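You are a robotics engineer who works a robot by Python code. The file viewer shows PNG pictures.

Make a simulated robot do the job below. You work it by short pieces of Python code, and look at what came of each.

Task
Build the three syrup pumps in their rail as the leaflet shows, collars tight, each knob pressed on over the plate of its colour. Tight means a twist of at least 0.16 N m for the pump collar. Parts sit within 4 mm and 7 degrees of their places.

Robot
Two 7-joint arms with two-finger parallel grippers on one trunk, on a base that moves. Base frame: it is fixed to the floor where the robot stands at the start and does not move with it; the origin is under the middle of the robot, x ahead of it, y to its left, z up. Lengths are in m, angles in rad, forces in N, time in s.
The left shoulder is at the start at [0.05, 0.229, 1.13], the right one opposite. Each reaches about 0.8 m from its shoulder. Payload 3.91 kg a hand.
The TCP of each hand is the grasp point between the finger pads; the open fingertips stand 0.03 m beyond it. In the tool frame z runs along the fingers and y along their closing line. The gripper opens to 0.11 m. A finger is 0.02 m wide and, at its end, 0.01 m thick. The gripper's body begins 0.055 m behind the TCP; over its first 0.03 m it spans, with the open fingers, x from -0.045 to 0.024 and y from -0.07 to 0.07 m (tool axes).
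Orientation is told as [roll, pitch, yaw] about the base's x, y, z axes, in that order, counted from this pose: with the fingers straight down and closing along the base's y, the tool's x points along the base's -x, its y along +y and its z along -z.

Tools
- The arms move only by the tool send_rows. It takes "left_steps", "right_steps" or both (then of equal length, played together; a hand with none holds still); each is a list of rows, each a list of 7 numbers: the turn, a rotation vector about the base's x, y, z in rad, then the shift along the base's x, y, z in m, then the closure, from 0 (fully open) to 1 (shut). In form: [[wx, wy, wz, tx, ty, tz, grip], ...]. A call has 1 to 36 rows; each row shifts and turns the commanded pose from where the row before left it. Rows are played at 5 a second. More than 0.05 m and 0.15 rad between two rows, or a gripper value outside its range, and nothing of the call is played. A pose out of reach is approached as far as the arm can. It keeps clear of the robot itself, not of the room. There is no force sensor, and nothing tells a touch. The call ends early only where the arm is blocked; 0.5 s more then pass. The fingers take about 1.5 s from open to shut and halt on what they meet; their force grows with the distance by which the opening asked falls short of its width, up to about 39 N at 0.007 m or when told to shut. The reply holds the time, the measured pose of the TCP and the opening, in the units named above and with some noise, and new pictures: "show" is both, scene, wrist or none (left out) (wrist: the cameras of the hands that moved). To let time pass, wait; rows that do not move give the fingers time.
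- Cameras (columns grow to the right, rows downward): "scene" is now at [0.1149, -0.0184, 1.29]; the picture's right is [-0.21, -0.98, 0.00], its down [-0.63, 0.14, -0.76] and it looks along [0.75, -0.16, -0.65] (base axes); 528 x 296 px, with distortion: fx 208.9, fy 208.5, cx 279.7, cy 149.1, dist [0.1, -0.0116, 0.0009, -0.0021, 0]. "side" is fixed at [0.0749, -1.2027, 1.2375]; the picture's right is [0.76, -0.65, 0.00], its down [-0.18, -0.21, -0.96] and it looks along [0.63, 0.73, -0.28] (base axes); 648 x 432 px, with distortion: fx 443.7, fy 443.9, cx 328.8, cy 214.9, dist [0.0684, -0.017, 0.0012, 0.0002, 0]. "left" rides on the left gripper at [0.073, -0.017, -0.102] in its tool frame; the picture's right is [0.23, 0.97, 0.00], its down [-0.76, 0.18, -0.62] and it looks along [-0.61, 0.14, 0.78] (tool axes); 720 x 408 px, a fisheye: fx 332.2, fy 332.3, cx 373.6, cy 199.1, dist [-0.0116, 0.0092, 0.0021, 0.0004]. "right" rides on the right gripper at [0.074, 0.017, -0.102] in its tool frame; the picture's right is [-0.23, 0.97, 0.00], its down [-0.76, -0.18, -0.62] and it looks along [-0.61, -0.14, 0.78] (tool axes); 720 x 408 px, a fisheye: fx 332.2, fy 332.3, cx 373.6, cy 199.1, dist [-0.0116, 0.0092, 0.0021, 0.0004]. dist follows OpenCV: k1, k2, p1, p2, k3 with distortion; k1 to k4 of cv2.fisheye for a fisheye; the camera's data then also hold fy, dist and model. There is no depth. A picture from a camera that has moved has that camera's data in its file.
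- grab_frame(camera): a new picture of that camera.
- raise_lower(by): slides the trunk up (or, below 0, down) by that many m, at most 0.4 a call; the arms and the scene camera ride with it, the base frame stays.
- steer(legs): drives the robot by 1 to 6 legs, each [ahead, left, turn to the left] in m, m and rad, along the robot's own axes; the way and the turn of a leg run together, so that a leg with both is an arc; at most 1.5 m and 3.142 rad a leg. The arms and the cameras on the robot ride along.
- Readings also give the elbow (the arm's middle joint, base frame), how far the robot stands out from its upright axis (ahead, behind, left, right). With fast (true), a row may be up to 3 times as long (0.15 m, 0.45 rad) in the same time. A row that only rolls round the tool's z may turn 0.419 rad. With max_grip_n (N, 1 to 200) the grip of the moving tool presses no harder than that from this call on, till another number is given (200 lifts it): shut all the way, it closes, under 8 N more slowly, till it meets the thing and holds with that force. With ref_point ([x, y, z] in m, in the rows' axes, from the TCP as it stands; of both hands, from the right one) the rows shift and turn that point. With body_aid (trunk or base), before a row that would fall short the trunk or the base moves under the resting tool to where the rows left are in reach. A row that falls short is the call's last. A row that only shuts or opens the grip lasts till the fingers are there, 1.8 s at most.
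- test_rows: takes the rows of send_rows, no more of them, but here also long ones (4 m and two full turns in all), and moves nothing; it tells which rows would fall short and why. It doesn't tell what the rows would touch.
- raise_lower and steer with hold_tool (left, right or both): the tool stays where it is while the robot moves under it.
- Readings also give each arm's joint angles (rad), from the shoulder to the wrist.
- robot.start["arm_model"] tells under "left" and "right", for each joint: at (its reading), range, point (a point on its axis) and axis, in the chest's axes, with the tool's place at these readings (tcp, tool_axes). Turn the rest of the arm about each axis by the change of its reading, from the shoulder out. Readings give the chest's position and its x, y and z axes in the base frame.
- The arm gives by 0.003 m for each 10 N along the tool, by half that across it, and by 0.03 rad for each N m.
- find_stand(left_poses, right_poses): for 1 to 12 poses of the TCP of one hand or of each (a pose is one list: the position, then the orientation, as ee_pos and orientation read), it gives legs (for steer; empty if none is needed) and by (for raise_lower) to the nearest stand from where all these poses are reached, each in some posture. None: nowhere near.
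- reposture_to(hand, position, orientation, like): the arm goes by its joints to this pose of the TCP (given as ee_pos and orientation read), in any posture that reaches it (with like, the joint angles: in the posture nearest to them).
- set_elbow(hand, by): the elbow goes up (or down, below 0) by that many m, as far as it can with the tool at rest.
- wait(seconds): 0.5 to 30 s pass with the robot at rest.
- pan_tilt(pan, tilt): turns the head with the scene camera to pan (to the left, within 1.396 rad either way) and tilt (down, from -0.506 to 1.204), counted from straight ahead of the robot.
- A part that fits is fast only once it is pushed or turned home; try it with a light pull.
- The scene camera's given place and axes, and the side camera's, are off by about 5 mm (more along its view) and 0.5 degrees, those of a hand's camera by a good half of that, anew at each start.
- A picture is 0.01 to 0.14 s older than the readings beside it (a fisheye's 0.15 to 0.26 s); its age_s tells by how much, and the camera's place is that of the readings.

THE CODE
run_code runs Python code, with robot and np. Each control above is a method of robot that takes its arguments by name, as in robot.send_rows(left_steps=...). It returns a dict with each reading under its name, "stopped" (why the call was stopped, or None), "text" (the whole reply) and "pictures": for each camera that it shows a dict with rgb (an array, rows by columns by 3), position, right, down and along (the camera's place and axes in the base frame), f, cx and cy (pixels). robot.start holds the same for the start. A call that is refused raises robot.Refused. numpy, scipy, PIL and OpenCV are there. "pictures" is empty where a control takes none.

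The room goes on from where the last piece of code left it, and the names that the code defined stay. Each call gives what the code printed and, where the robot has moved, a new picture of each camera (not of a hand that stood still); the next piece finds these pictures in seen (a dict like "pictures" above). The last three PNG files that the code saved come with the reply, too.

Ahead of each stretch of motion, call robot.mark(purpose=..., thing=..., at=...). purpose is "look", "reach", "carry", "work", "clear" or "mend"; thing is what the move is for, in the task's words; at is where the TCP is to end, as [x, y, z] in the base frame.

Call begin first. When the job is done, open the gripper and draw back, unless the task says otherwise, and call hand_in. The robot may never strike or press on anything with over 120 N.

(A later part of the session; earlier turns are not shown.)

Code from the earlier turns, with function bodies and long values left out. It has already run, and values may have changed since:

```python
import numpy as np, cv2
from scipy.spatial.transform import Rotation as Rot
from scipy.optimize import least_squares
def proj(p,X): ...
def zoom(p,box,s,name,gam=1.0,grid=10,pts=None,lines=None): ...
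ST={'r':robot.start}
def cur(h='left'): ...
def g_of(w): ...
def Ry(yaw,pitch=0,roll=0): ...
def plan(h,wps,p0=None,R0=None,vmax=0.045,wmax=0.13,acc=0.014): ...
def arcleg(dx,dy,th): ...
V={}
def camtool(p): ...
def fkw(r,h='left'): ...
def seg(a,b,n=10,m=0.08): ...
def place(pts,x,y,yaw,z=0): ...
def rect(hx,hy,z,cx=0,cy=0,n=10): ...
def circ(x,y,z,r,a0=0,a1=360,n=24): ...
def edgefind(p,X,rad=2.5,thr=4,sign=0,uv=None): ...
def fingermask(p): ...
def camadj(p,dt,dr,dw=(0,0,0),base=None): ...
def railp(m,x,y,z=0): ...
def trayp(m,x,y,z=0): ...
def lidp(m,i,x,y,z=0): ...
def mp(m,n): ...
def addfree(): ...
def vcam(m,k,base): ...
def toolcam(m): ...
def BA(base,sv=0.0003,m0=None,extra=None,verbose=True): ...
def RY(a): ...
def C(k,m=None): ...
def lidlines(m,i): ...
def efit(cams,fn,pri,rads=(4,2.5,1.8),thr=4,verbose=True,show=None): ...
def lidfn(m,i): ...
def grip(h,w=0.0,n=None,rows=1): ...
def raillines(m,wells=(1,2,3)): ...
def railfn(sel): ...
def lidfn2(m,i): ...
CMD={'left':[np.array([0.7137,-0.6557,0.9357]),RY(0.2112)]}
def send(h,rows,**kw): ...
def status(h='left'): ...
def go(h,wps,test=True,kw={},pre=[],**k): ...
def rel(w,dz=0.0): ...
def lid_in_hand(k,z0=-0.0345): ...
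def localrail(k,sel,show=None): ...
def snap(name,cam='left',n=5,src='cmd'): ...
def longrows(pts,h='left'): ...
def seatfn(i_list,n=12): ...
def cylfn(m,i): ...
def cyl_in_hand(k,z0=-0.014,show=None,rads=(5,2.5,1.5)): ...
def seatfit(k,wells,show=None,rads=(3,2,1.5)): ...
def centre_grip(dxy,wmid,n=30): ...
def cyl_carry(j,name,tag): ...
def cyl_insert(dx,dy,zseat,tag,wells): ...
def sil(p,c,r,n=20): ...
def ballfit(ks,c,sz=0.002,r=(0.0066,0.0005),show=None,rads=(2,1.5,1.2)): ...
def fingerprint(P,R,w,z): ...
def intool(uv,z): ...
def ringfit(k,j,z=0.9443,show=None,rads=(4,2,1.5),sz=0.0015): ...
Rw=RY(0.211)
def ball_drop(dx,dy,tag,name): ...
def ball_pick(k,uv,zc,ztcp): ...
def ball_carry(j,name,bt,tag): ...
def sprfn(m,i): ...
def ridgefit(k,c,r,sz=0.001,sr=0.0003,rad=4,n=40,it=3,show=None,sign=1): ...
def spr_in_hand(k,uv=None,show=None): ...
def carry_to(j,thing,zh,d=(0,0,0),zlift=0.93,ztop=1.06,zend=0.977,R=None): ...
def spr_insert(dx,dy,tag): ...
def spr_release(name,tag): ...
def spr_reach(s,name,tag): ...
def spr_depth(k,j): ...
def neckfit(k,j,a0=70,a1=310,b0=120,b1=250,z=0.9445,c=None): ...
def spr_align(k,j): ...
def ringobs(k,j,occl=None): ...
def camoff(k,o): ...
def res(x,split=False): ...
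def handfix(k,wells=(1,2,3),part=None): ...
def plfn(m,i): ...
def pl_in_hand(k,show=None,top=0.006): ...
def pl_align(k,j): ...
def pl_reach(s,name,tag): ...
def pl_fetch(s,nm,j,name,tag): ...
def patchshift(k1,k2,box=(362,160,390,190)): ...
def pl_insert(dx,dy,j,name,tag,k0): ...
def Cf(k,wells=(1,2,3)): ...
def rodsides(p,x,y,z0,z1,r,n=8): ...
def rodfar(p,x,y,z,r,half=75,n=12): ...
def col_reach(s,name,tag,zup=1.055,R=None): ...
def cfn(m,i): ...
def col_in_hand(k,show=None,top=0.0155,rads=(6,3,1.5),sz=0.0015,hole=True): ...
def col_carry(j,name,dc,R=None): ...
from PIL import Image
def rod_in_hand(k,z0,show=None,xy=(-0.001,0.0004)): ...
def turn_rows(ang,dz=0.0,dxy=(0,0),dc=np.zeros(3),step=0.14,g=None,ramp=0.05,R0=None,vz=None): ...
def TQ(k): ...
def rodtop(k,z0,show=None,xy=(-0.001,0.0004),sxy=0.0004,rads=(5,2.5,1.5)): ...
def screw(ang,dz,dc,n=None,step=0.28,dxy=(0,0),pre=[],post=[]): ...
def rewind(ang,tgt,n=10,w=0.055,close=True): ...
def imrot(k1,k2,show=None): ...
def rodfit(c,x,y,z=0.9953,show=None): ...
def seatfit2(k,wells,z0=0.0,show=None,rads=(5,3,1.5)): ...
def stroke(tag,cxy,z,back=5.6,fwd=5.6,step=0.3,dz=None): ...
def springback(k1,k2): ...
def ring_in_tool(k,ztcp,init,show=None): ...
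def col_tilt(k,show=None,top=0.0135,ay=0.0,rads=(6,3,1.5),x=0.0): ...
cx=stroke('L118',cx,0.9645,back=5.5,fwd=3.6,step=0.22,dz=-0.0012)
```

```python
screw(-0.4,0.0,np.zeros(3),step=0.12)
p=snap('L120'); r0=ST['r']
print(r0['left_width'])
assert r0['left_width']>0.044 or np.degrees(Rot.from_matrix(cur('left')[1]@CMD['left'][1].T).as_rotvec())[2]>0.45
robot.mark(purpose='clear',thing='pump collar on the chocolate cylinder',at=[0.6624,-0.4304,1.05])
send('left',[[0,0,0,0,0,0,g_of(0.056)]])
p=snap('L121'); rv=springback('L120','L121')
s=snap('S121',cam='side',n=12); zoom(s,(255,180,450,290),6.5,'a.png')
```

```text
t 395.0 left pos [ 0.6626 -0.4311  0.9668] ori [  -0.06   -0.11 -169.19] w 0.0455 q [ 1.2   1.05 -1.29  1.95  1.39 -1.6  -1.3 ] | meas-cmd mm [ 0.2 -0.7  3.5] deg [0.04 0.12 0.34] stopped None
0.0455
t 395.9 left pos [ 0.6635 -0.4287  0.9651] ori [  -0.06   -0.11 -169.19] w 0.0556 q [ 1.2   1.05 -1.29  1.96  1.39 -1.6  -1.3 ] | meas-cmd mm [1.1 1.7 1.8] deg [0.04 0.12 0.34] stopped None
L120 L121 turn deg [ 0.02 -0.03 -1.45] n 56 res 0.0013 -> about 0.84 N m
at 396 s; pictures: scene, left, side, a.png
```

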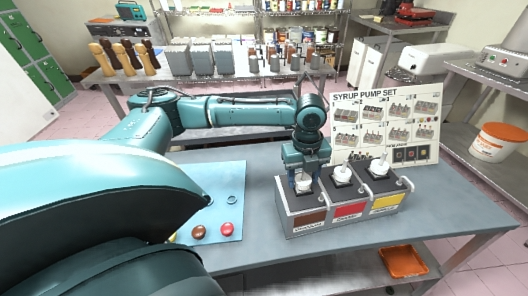

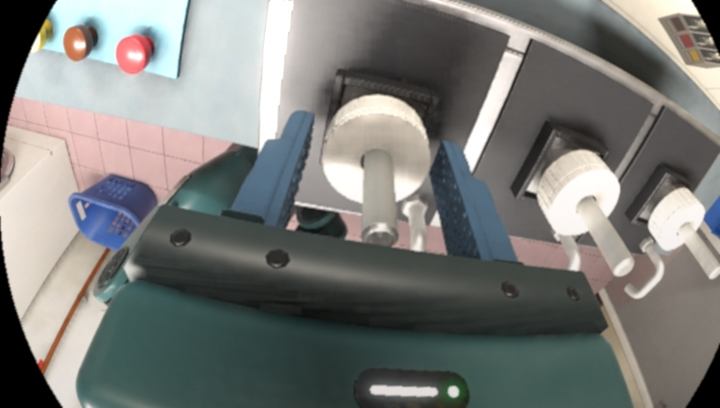

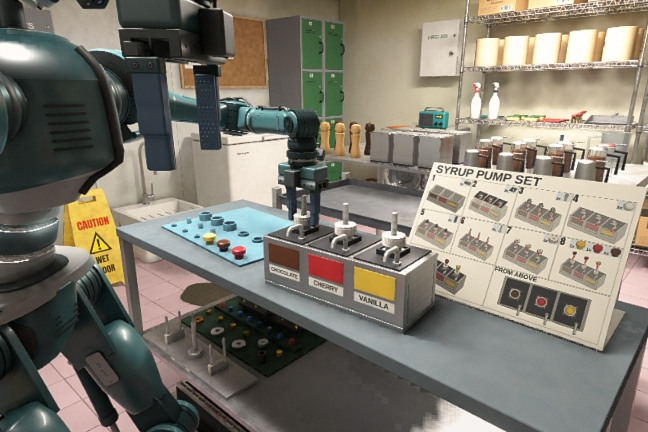

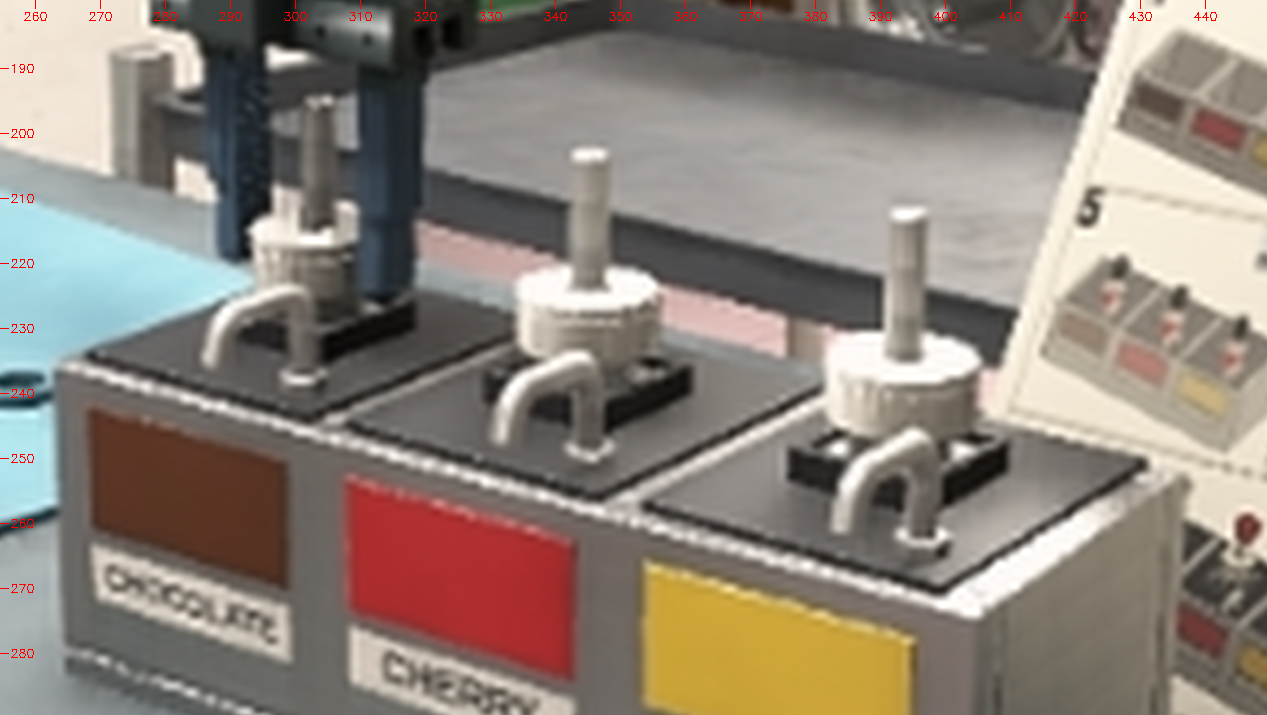

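```python
print([k for k in V if V[k].get('cam')=='left'])
ims=[zoom(V['L88'],(140,0,640,160),2.8,None,grid=20,gam=1.2),zoom(V['L121'],(15,5,195,85),7.77,None,grid=20)]
W=min(a.shape[1] for a in ims); Image.fromarray(np.vstack([a[:,:W] for a in ims])).save('a.png')
Image.fromarray(np.hstack([zoom(V['L110'],(555,90,675,200),6,None,grid=20),zoom(V['L90'],(600,105,700,195),7.33,None,grid=20)[:660]][:1]+[zoom(V['L106'],(535,75,655,185),6,None,grid=20)])).save('b.png')
zoom(V['S121'],(195,222,255,265),22,'c.png')
```

```text
['L2', 'L0', 'L1', 'L3', 'L4', 'L5', 'L6', 'L7', 'L8', 'L9', 'L10', 'L11', 'L12', 'L13', 'L14', 'L15', 'L16', 'L17', 'L18', 'L19', 'L20', 'L21', 'L22', 'L23', 'L24', 'L25', 'L26', 'L27g', 'L27h', 'L28', 'L29', 'L30g', 'L30h', 'L31', 'L32', 'L33', 'L34', 'L35', 'L36', 'L37', 'L38', 'L38g', 'L39', 'L40', 'L41', 'L41g', 'L42', 'L43', 'L44', 'L45', 'L46', 'L47', 'L48', 'L49', 'L50', 'L51', 'L52', 'L53', 'L54', 'L55', 'L56', 'L57', 'L58', 'L59', 'L60', 'L61', 'L62', 'L63', 'L64', 'L65', 'L66', 'L66g', 'L66h', 'L67e', 'L67', 'L68', 'L68g', 'L68h', 'L69e', 'L69', 'L70', 'L71', 'L72', 'L73', 'L74', 'L75', 'L76', 'L77', 'L78', 'L79', 'L80', 'L81', 'L82', 'L83', 'L84', 'L85', 'L86', 'L87', 'L88', 'L89', 'L90', 'L91', 'L92', 'L93', 'L94', 'L95', 'L96', 'L97', 'L98', 'L99', 'L100', 'L101', 'L102', 'L103', 'L104', 'L105', 'L106', 'L107', 'L107b', 'L108', 'L109', 'L110', 'L111', 'L112', 'L113', 'L114', 'L115', 'L116', 'L117', 'L118', 'L119', 'L120', 'L121']
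at 396 s; pictures: a.png, b.png, c.png
```

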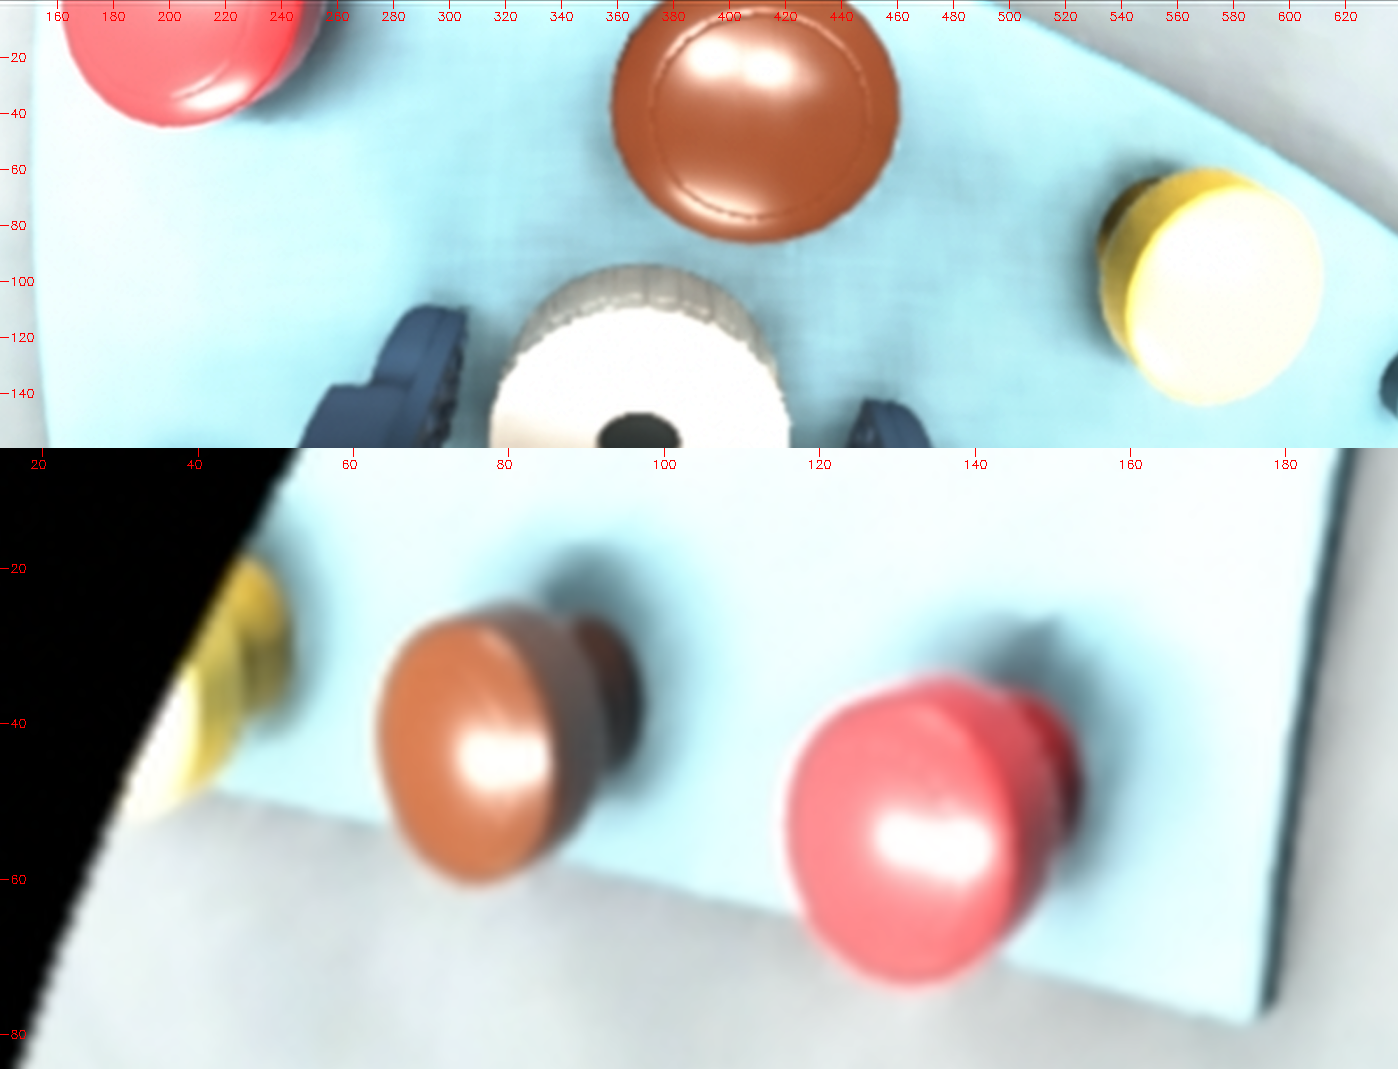

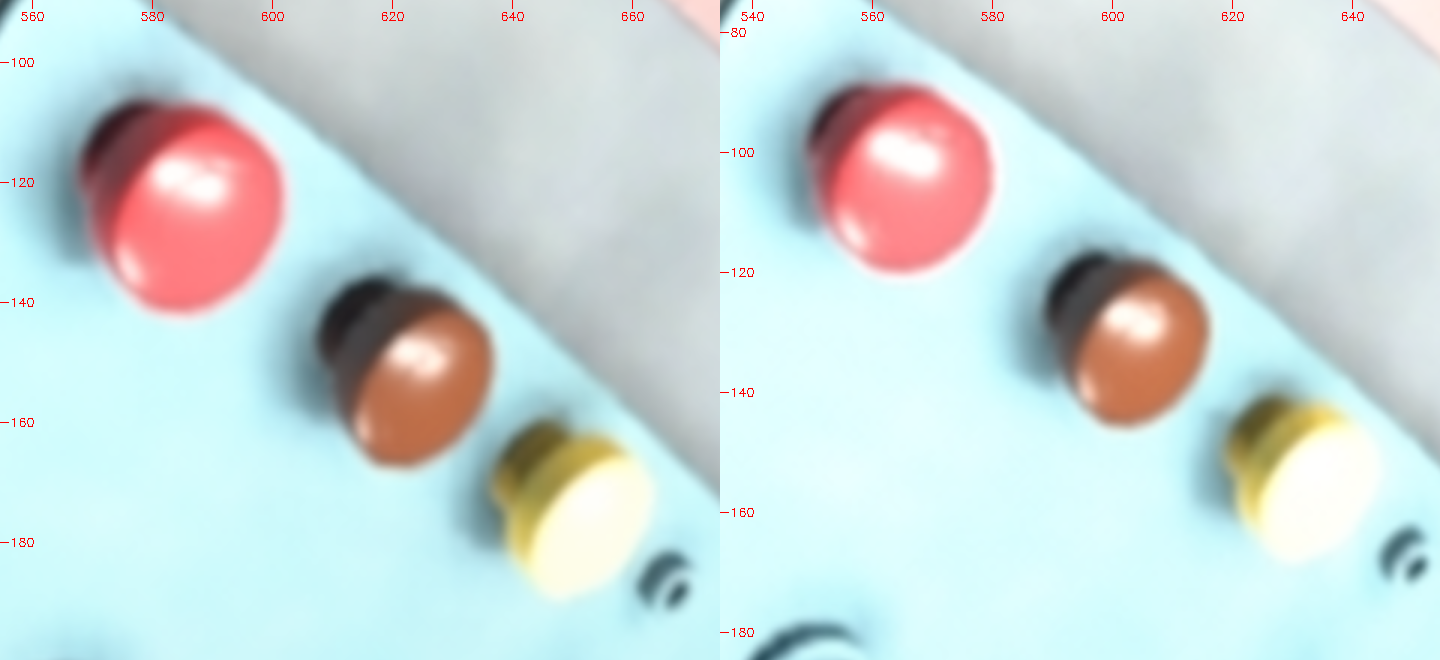

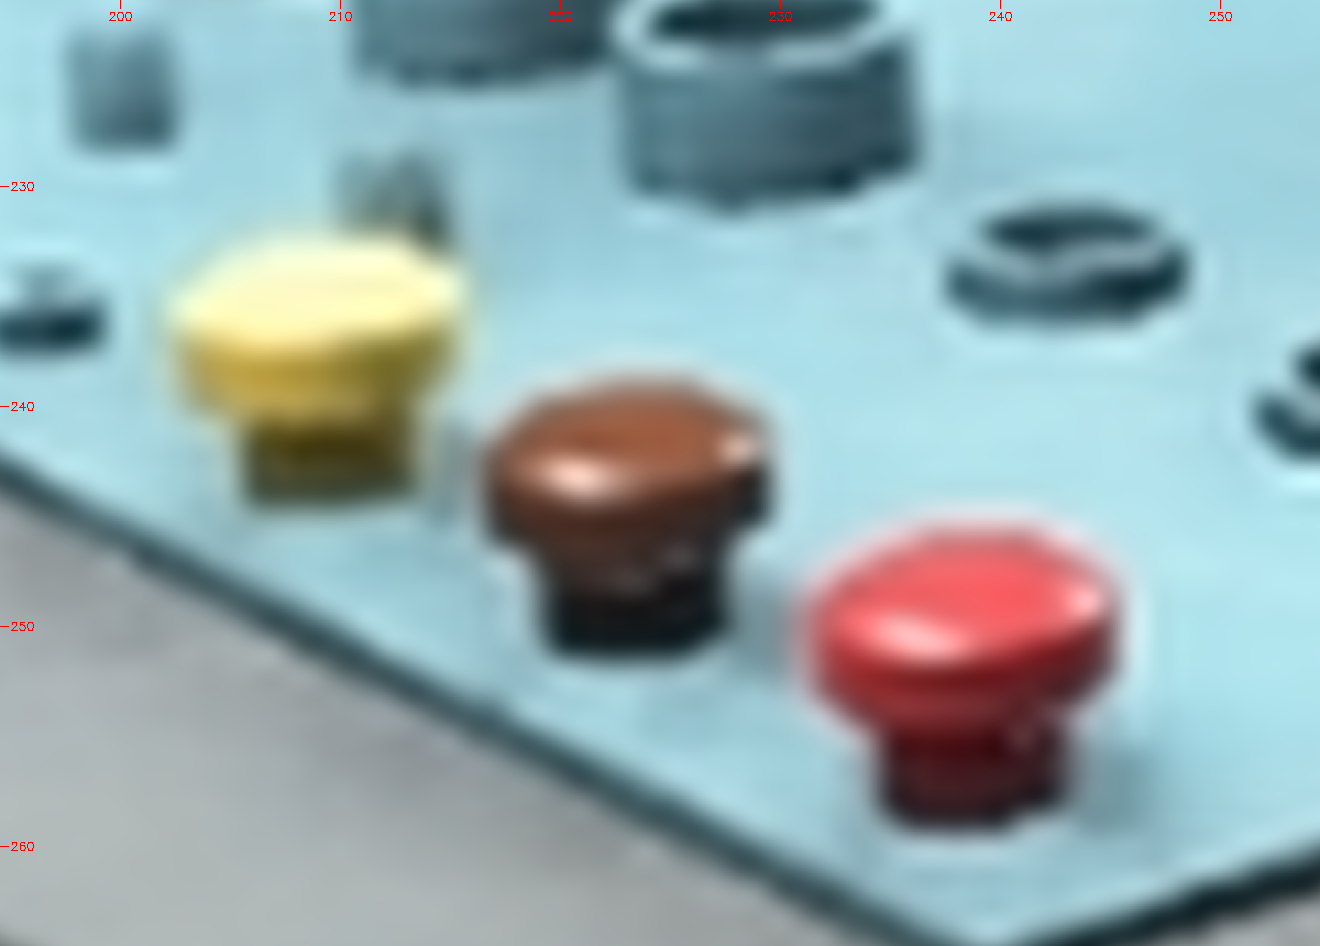

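```python
V['L88']['tcp']=V['L88']['cmd']+np.array([-0.0015,0.0023,0.002])
KN={'red':(0.61,-0.215),'brown':(0.607,-0.138),'yellow':(0.603,-0.062)}
ks=['L30h','L33','L34','L38','L41','L60','L70','L88','L89']
tiles=[]
for k in ks:
    c=C(k); row=[]
    for n,(x,y) in KN.items():
        uv=proj(c,np.array([[x,y,0.815]]))[0]; d=np.linalg.norm(c['position']-[x,y,0.815]); h=0.03*332/d
        row.append(cv2.resize(zoom(c,(uv[0]-h,uv[1]-h,uv[0]+h,uv[1]+h),150/(2*h),None,grid=0,lines=[proj(c,circ(x,y,0.82,0.018,0,359.9,30))]),(150,150)))
    print(k,np.round(c['position'],3)); tiles.append(np.vstack(row))
Image.fromarray(np.hstack(tiles)).save('a.png')
```

```text
L30h [ 0.597 -0.462  1.167]
L33 [ 0.716 -0.173  0.966]
L34 [ 0.716 -0.174  0.93 ]
L38 [ 0.568 -0.07   0.959]
L41 [ 0.528 -0.013  0.963]
L60 [ 0.653 -0.234  0.981]
L70 [ 0.595 -0.237  0.93 ]
L88 [ 0.591 -0.16   0.931]
L89 [ 0.591 -0.163  0.928]
at 396 s; pictures: a.png
```

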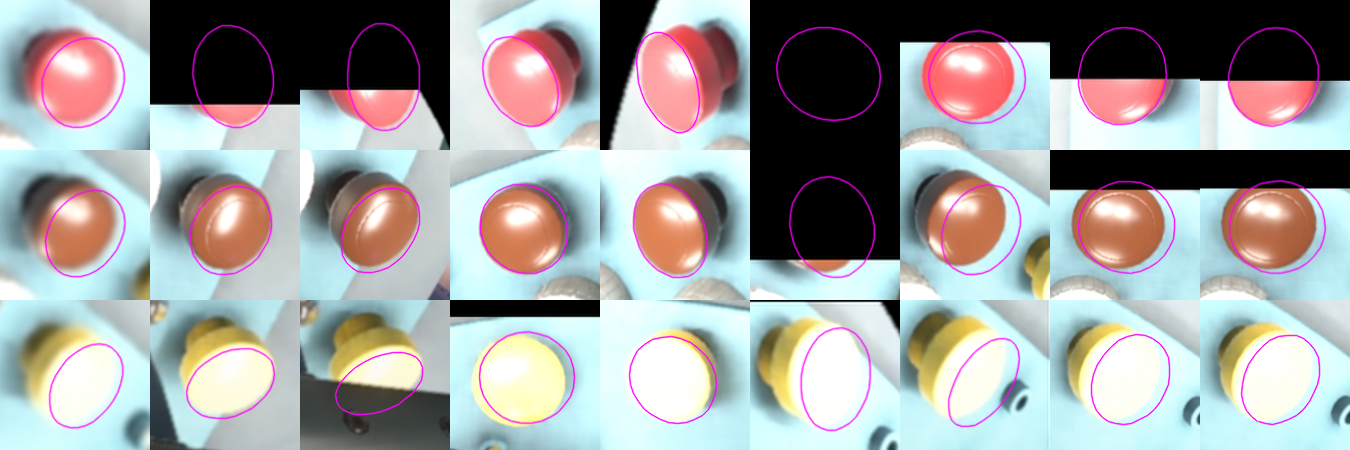

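```python
def knob_contour(c,ctr,rad=0.028,th=-0.06):
    uv=proj(c,np.array([ctr]))[0]; d=np.linalg.norm(c['position']-ctr); h=rad*332/d*1.25
    a=c['rgb'].astype(np.float32); f=(a[...,0]-a[...,2])/(a[...,0]+a[...,2]+30)
    s=4; x0,y0=int(max(uv[0]-h,0)),int(max(uv[1]-h,0)); x1,y1=int(min(uv[0]+h,720)),int(min(uv[1]+h,408))
    if x1-x0<8 or y1-y0<8: return np.zeros((0,2))
    F_=cv2.resize(f[y0:y1,x0:x1],None,fx=s,fy=s,interpolation=cv2.INTER_CUBIC); m=(F_>th).astype(np.uint8)
    n,lab=cv2.connectedComponents(m); iy,ix=int(np.clip((uv[1]-y0)*s,4,m.shape[0]-5)),int(np.clip((uv[0]-x0)*s,4,m.shape[1]-5))
    if lab[iy,ix]==0: return np.zeros((0,2))
    cs,_=cv2.findContours((lab==lab[iy,ix]).astype(np.uint8),cv2.RETR_EXTERNAL,cv2.CHAIN_APPROX_NONE); P=max(cs,key=len)[:,0].astype(float)
    ok=(P[:,0]>3)&(P[:,1]>3)&(P[:,0]<m.shape[1]-4)&(P[:,1]<m.shape[0]-4); P=P[ok][::8]
    return (P+0.5)/s-0.5+[x0,y0]
TH=np.linspace(0,2*np.pi,90,endpoint=False); NN=np.c_[np.cos(TH),np.sin(TH)]
def sdist(P,Q): return ((P@NN.T)-(Q@NN.T).max(0)).max(1)
def knob_pts(x,y,z0,K,Rm=None):
    head=np.concatenate([circ(0,0,z,r,n=36) for r,z in[(K['rl'],K['zl']),(K['R'],K['z1']),(K['R'],K['z2']),(K['R']-0.0045,K['z3']),(0.005,K['z3']+0.0015)]])
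    hub=np.concatenate([circ(0,0,z,K['rh'],n=24) for z in(0,K['zl'])])
    if Rm is not None: head=head@Rm.T; hub=hub@Rm.T
    return head+[x,y,z0],hub+[x,y,z0]
obs=[]
for k,names in [('L38','red brown yellow'),('L41','brown yellow'),('L70','red brown yellow'),('L88','red brown yellow'),('L89','red brown yellow'),('L110','red brown'),('L121','red brown'),('L60','yellow')]:
    c=C(k)
    for n in names.split():
        P=knob_contour(c,np.array([*KN[n],0.815]),th=-0.05); obs.append((k,n,c,P))
keys=['rl','zl','R','z1','z2','z3','rh']; K0=np.array([0.014,0.013,0.018,0.016,0.023,0.027,0.011]); kk=sorted({o[0] for o in obs})
def unpack(x): return dict(zip(keys,x[:7])),{n:x[7+2*i:9+2*i] for i,n in enumerate(KN)},{k:x[13+3*i:16+3*i] for i,k in enumerate(kk)}
def res(x):
    K,pos,off=unpack(x); out=[]
    for k,n,c,P in obs:
        if len(P)==0: continue
        h,b=knob_pts(*(pos[n]-off[k][:2]),0.794-off[k][2],K); r=np.minimum(sdist(P,proj(c,h)),sdist(P,proj(c,b)))/0.6; out.append(np.sign(r)*np.sqrt(2*np.log1p(r*r/2)+1e-12)*0.4)
    return np.r_[np.concatenate(out),(x[:7]-K0)/0.004,(x[13:]-np.tile([0,0,0.001],len(kk)))/0.001]
x0=np.r_[K0,np.concatenate([np.array(KN[n])-[0.001,0.001] for n in KN]),np.zeros(3*len(kk))]
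sol=least_squares(res,x0,x_scale=1e-3); K,pos,off=unpack(sol.x); print({a:round(b,4) for a,b in K.items()},pos); print({k:np.round(v*1e3,1) for k,v in off.items()})
tiles=[]
for k,n,c,P in obs:
    h,b=knob_pts(*(pos[n]-off[k][:2]),0.794-off[k][2],K); ls=[]
    for Q in(h,b): H=cv2.convexHull(proj(c,Q).astype(np.float32))[:,0]; ls.append(np.r_[H,H[:1]])
    uv=proj(c,np.array([[*pos[n],0.812]]))[0]; hh=0.028*332/np.linalg.norm(c['position']-[*pos[n],0.812])
    tiles.append(cv2.resize(zoom(c,(uv[0]-hh,uv[1]-hh,uv[0]+hh,uv[1]+hh),200/(2*hh),None,grid=0,lines=ls),(200,200)))
while len(tiles)%7: tiles.append(np.zeros((200,200,3),np.uint8))
Image.fromarray(np.vstack([np.hstack(tiles[i:i+7]) for i in range(0,len(tiles),7)])).save('a.png')
```

```text
{'rl': np.float64(0.014), 'zl': np.float64(0.013), 'R': np.float64(0.0184), 'z1': np.float64(0.0136), 'z2': np.float64(0.0247), 'z3': np.float64(0.0281), 'rh': np.float64(0.0129)} {'red': array([ 0.6114, -0.2174]), 'brown': array([ 0.6074, -0.1412]), 'yellow': array([ 0.6041, -0.0645])}
{'L110': array([-0.1, -0.9, -0.2]), 'L121': array([ 1.1, -0.2, -0.3]), 'L38': array([-1.4,  0.5,  2.1]), 'L41': array([ 0.6,  0.1, -1.2]), 'L60': array([-0.1,  0.7,  0.5]), 'L70': array([-0.2,  0.2,  3.7]), 'L88': array([-0.2, -0.3,  2.2]), 'L89': array([ 0.3, -0. ,  0.6])}
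at 396 s; pictures: a.png
```

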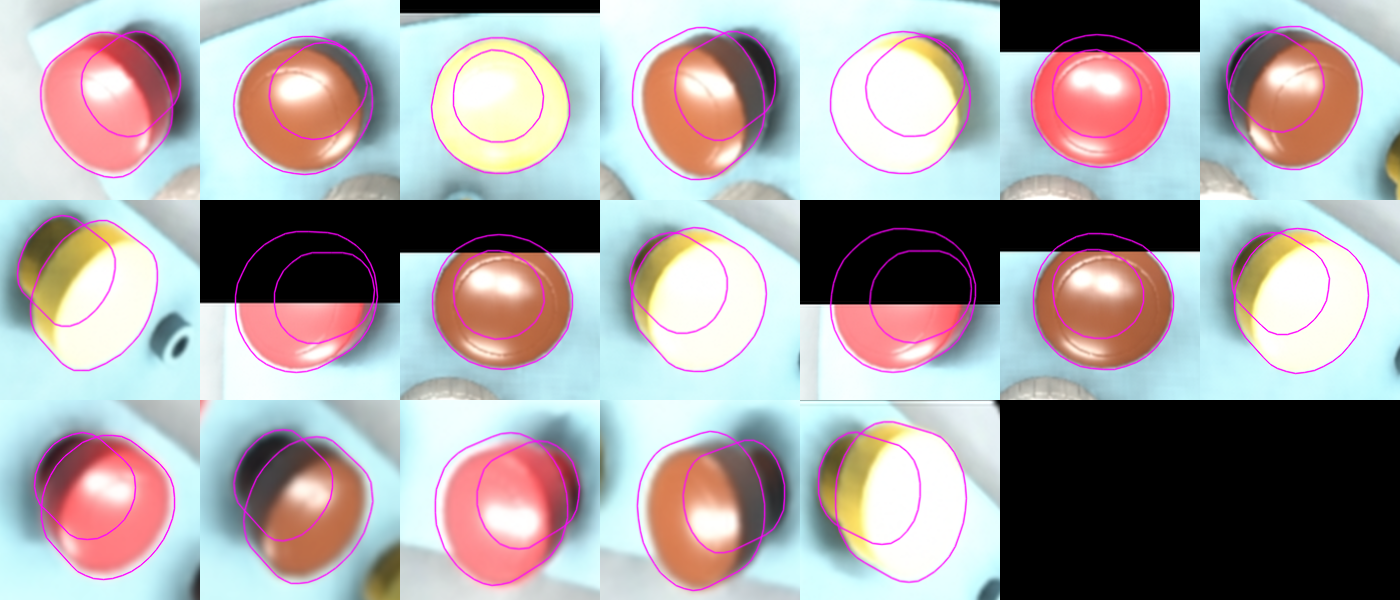

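```python
KP={n:np.array(v) for n,v in pos.items()}; KM=dict(K); KM.update(R=0.018,rh=0.012,z1=0.0145)
def knob_in_hand(k,zb,show=None,th=-0.03,sz=0.001,tilt=False):
    q=TQ(k); Fm=np.diag([1.,-1,-1]); P=knob_contour(q,np.array([0,0,zb-0.02]),th=th)
    def pts(x): return knob_pts(x[0],x[1],x[2],KM,Rot.from_rotvec([0,x[3],0]).as_matrix()@Fm)
    def res(x):
        h,b=pts(x); r=(np.minimum(sdist(P,proj(q,h)),sdist(P,proj(q,b)))-x[4]*1e3)/0.6
        return np.r_[np.sign(r)*np.sqrt(2*np.log1p(r*r/2)+1e-12)*0.4,(x[2]-zb)/sz,x[3]/(0.05 if tilt else 0.001),x[4]/0.001]
    x=least_squares(res,[0,0,zb,0,0],x_scale=1e-3).x; print(k,'knob foot in tool',np.round(x[:3],4),'tilt %.3f bleed px %.1f n %d'%(x[3],x[4]*1e3,len(P)))
    if show:
        ls=[]
        for Q in pts(x): H=cv2.convexHull(proj(q,Q).astype(np.float32))[:,0]; ls.append(np.r_[H,H[:1]])
        zoom(q,(305,90,445,230),6,show,grid=20,lines=ls,pts=P[::3])
    return x[:3]
def knob_reach(name,tag,wps0):
    s=KP[name]-np.array([0.001,0.0004])
    robot.mark(purpose='reach',thing='%s knob'%name,at=[*s,0.831])
    go('left',wps0+[dict(p=[*s,0.96],R=Ry(5),w=0.056,b=0.05),dict(p=[*s,0.868],b=0),dict(p=[*s,0.8295],v=0.01)])
    p=snap(tag); return knob_in_hand(tag,0.5*(p['ee'][2]+0.8312)-0.794,show='a.png')
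p0=CMD['left'][0].copy()
dk=knob_reach('yellow','L122',[dict(p=[p0[0],p0[1],1.032],R=Ry(-135),b=0,v=0.03),dict(p=[p0[0],p0[1],1.052],R=Ry(-115),b=0.02)])
```

```text
t 403.2 left pos [ 0.6038 -0.0645  0.8324] ori [-0.23 -0.34  5.27] w 0.0556 q [ 1.21  2.07 -2.14  2.14  1.16 -0.74  1.07] | meas-cmd mm [0.7 0.4 2.9] deg [-0.2  -0.36  0.27] stopped None
L122 knob foot in tool [-0.0001 -0.0006  0.0374] tilt -0.000 bleed px 1.4 n 129
at 403 s; pictures: scene, left, side, a.png
```

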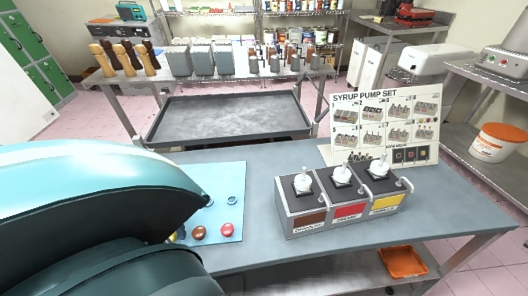

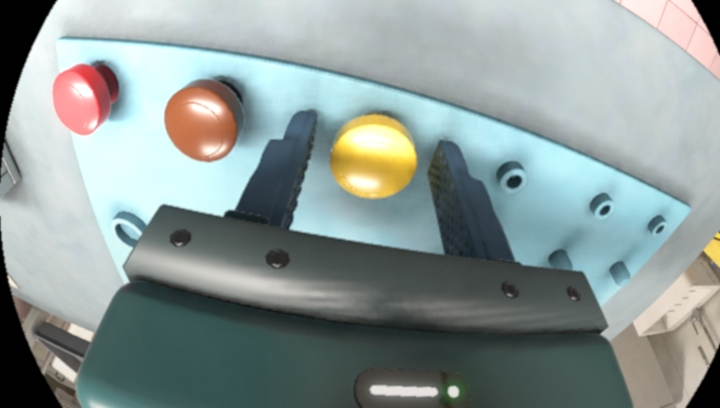

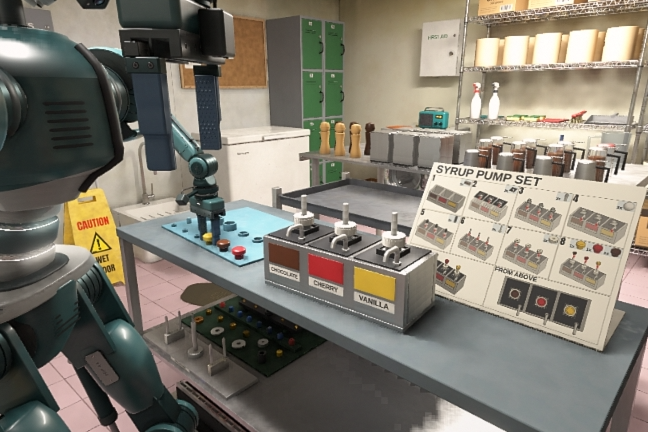

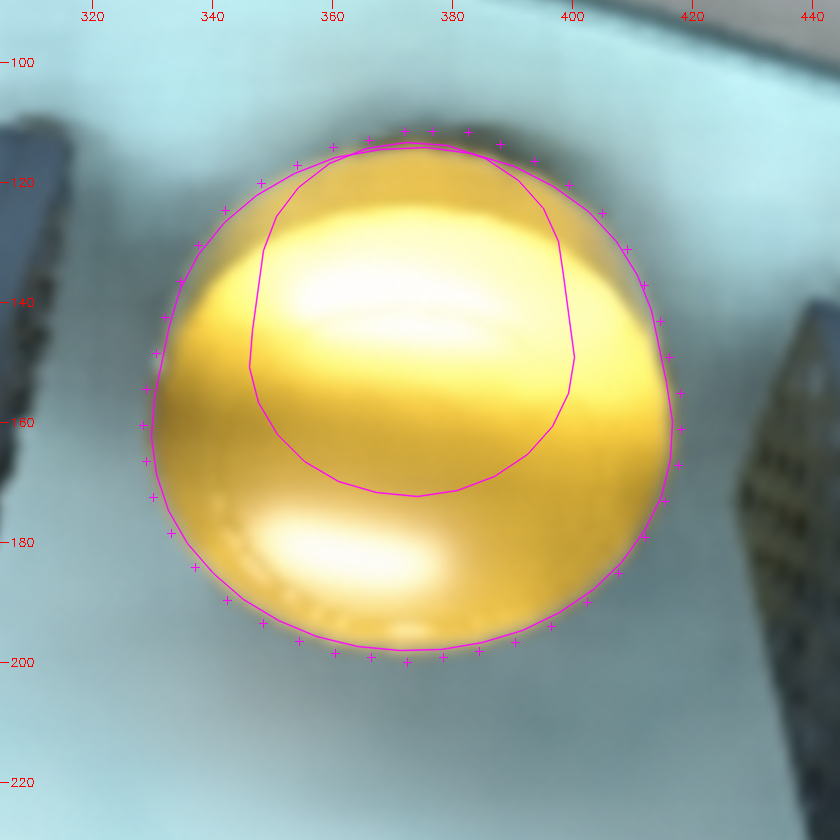

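```python
def knob_grab(dk,tag,dz=-0.001):
    e=CMD['left'][1]@np.array([dk[0]+0.0008,dk[1]-0.0004,0])
    send('left',[[0,0,0,float(e[0]),float(e[1]),dz,g_of(0.047)],[0,0,0,0,0,0,1.0]],max_grip_n=36)
    p=snap(tag); assert 0.030<p['w']<0.039
    return knob_in_hand(tag,dk[2]+dz*0.8,show='a.png')
def knob_carry(name,well,rod,dk,zh=1.038):
    t=np.array(rod)-(Rw@np.array([dk[0],0.0004,0]))[:2]; p0=CMD['left'][0]
    robot.mark(purpose='carry',thing='%s knob onto the %s rod'%(name,well),at=[*t,1.02])
    via=[dict(p=[0.655,-0.33,1.062],R=Rw,b=0.07)] if rod[1]<-0.5 else []
    go('left',[dict(p=[p0[0],p0[1],0.86],v=0.015,b=0),dict(p=[p0[0],p0[1],0.96 if via else 1.0],b=0.05),*via,dict(p=[*t,1.064],R=Rw,b=0.012),dict(p=[*t,zh],v=0.008)],acc=0.01)
dk=knob_grab(dk,'L123')
knob_carry('yellow','vanilla',(0.7135,-0.6542),dk)
p=snap('L124',n=10); dk2=knob_in_hand('L124',dk[2],th=0.03); zoom(p,(300,30,450,220),5,'b.png',gam=2,grid=20)
s=snap('S124',cam='side',n=12); zoom(s,(365,178,425,250),12,'c.png')
```

```text
t 403.8 left pos [ 0.6022 -0.0666  0.8305] ori [-0.11 -0.34  5.27] w 0.0342 q [ 1.22  2.07 -2.15  2.14  1.14 -0.74  1.09] | meas-cmd mm [-0.3 -0.6  2. ] deg [-0.08 -0.35  0.27] stopped None
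L123 knob foot in tool [-0.0018  0.0006  0.0358] tilt -0.000 bleed px 1.8 n 171
t 409.2 left pos [ 0.7115 -0.6552  1.0402] ori [-0.17 -0.11 12.38] w 0.0342 q [ 1.5   0.28 -1.31  0.89  1.36 -1.71  1.59] | meas-cmd mm [-0.3 -0.2  2.2] deg [-0.14 -0.15  0.29] stopped None
L124 knob foot in tool [-0.0016  0.0022  0.0346] tilt -0.000 bleed px 3.3 n 444
at 409 s; pictures: scene, left, side, a.png, b.png, c.png
```

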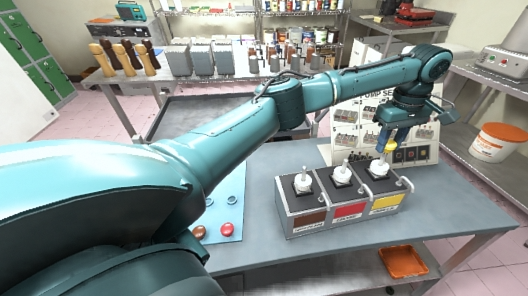

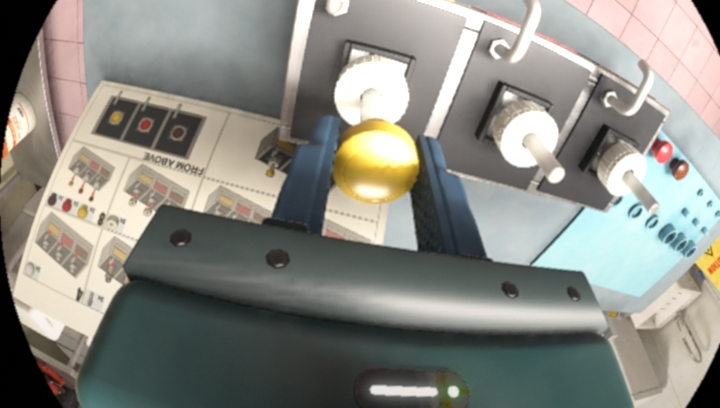

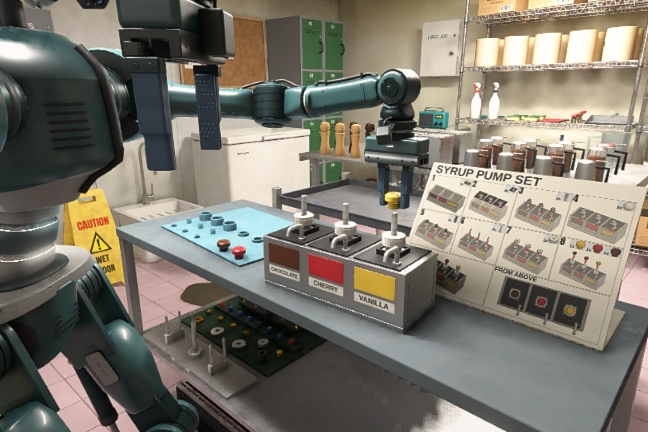

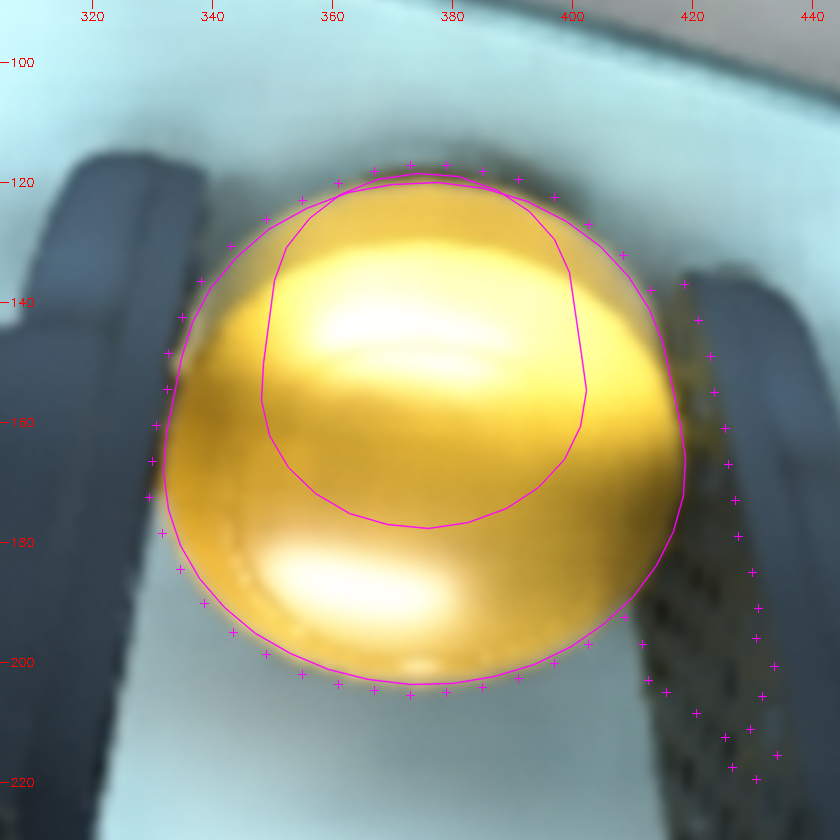

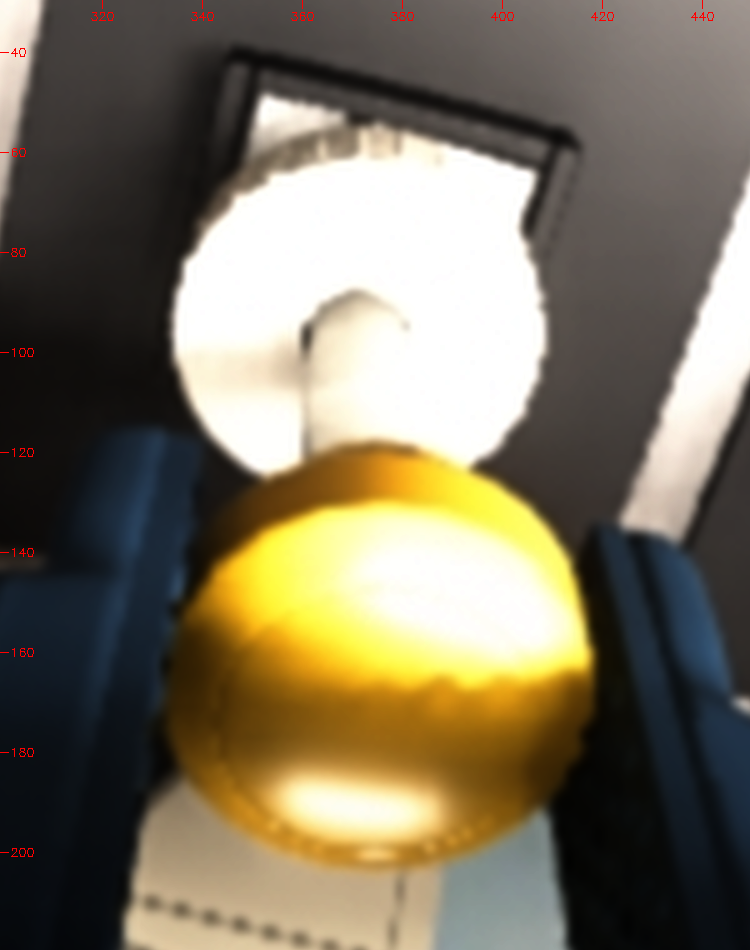

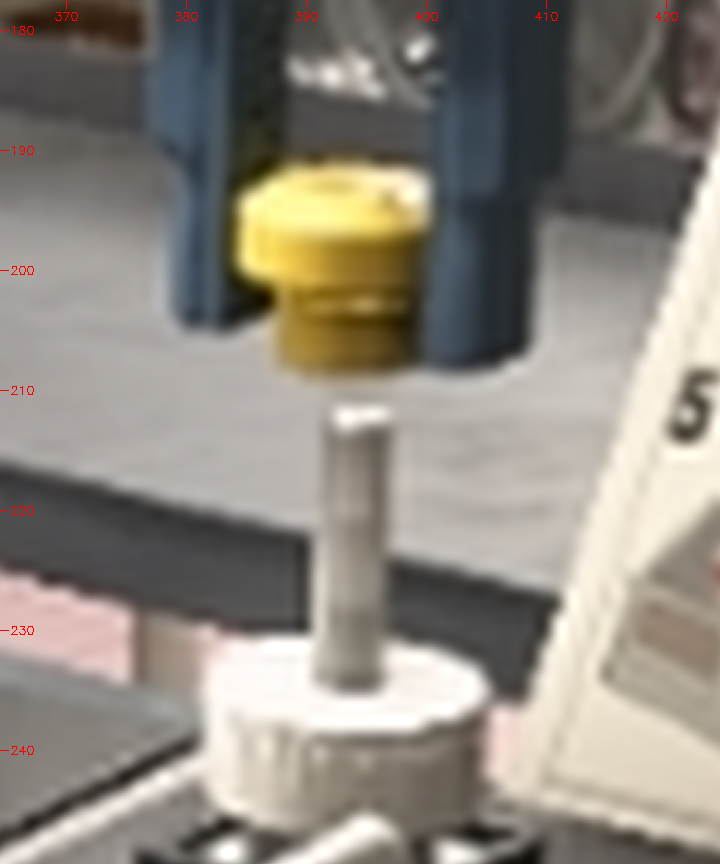

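```python
def collar_below(k,show=None,init=(-0.002,-0.001),sz=0.001):
    q=TQ(k); z=V[k]['ee'][2]*0.5+(V[k]['cmd'][2]+0.0018)*0.5-0.950
    fn=lambda m,i:[circ(m['x'],m['y'],m['z'],0.02315,30,125,20),circ(m['x'],m['y'],m['z'],0.02315,-150,-20,26),circ(m['x'],m['y'],m['z'],0.0066,-100,60,12)]
    g=efit([q],fn,dict(x=(init[0],.003),y=(init[1],.003),z=(z,sz)),rads=(5,3,1.5),thr=6)
    if show: zoom(q,(315,40,430,140),8,show,gam=2.5,grid=20,lines=[proj(q,c) for c in fn(g,0)+rodsides(q,g['x'],g['y'],g['z'],g['z']-0.04,0.006)])
    return g
g=collar_below('L124',show='a.png')
def side_off(k,xy,zfoot,show=None):
    c=C(k)
    r=efit([c],lambda m,i:rodsides(c,xy[0]+m['s']*0.76,xy[1]-m['s']*0.65,0.992,0.975,0.006),dict(s=(0,.003)),rads=(2.5,1.5,1.2),thr=5)
    fnk=lambda m,i:[rodsides(c,xy[0]+m['s']*0.76,xy[1]-m['s']*0.65,zfoot+0.002,zfoot+0.009,m['rh'],n=5)[j] for j in(0,1)]+[rodsides(c,xy[0]+m['s']*0.76,xy[1]-m['s']*0.65,zfoot+0.017,zfoot+0.023,0.0176,n=5)[j] for j in(0,1)]
    h=efit([c],fnk,dict(s=(-0.002,.003),rh=(0.0118,0.0005)),rads=(2,1.5,1.2),thr=5)
    if show:
        uv=proj(c,np.array([[*xy,0.995]]))[0]
        zoom(c,(uv[0]-25,uv[1]-25,uv[0]+25,uv[1]+25),16,show,lines=[proj(c,a) for a in fnk(h,0)+rodsides(c,xy[0]+r['s']*0.76,xy[1]-r['s']*0.65,0.992,0.975,0.006)])
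    return r['s']-h['s']
print(side_off('S124',(0.7135,-0.6542),1.004,show='b.png'))
```

```text
x=-0.0008(0.2) y=-0.0017(0.1) z=0.0902(0.4) | n 48 med 0.22
s=0.0009(0.3) | n 16 med 0.25
s=-0.0012(0.3) rh=0.0114(0.3) | n 16 med 0.18
0.0020716651517260253
at 409 s; pictures: a.png, b.png
```

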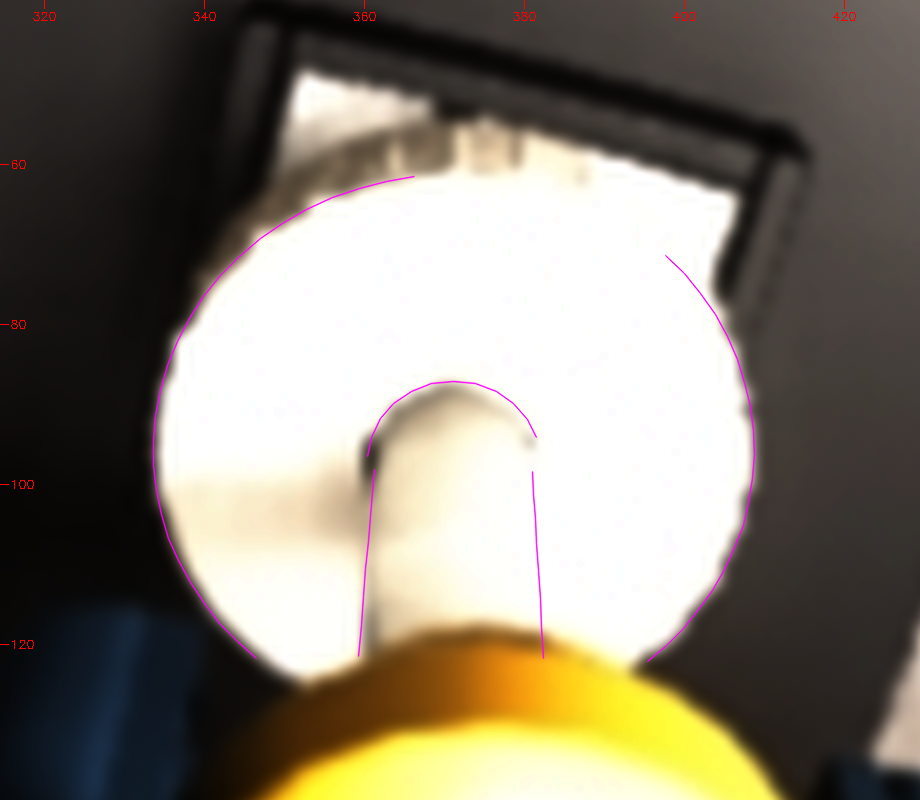

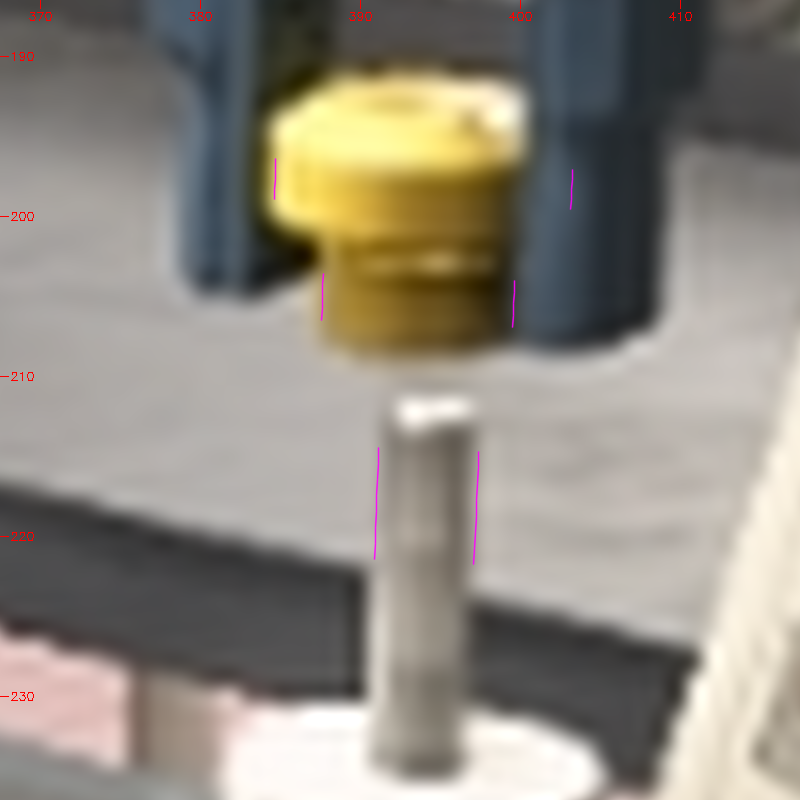

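```python
p0=CMD['left'][0].copy(); xy=[p0[0]+0.0006,p0[1]-0.0016]
go('left',[dict(p=[*xy,1.0335],v=0.003,b=0),dict(p=[*xy,1.0245],v=0.0025)],acc=0.003)
p=snap('L125',n=10); g=collar_below('L125',init=(-0.0008,0.0),sz=0.003)
Image.fromarray(np.hstack([zoom(V[k],(305,40,445,220),5,None,gam=2,grid=20) for k in('L124','L125')])).save('a.png')
s=snap('S125',cam='side',n=12); Image.fromarray(np.hstack([zoom(V[k],(365,178,425,250),11,None) for k in('S124','S125')])).save('b.png')
```

```text
t 410.7 left pos [ 0.7127 -0.6567  1.0275] ori [-0.06 -0.11 12.38] w 0.0342 q [ 1.47  0.27 -1.31  0.88  1.35 -1.69  1.58] | meas-cmd mm [ 0.3 -0.1  3. ] deg [-0.03 -0.12  0.29] stopped None
x=-0.0009(0.2) y=0.0004(0.1) z=0.0772(0.5) | n 45 med 0.26
at 411 s; pictures: scene, left, side, a.png, b.png
```

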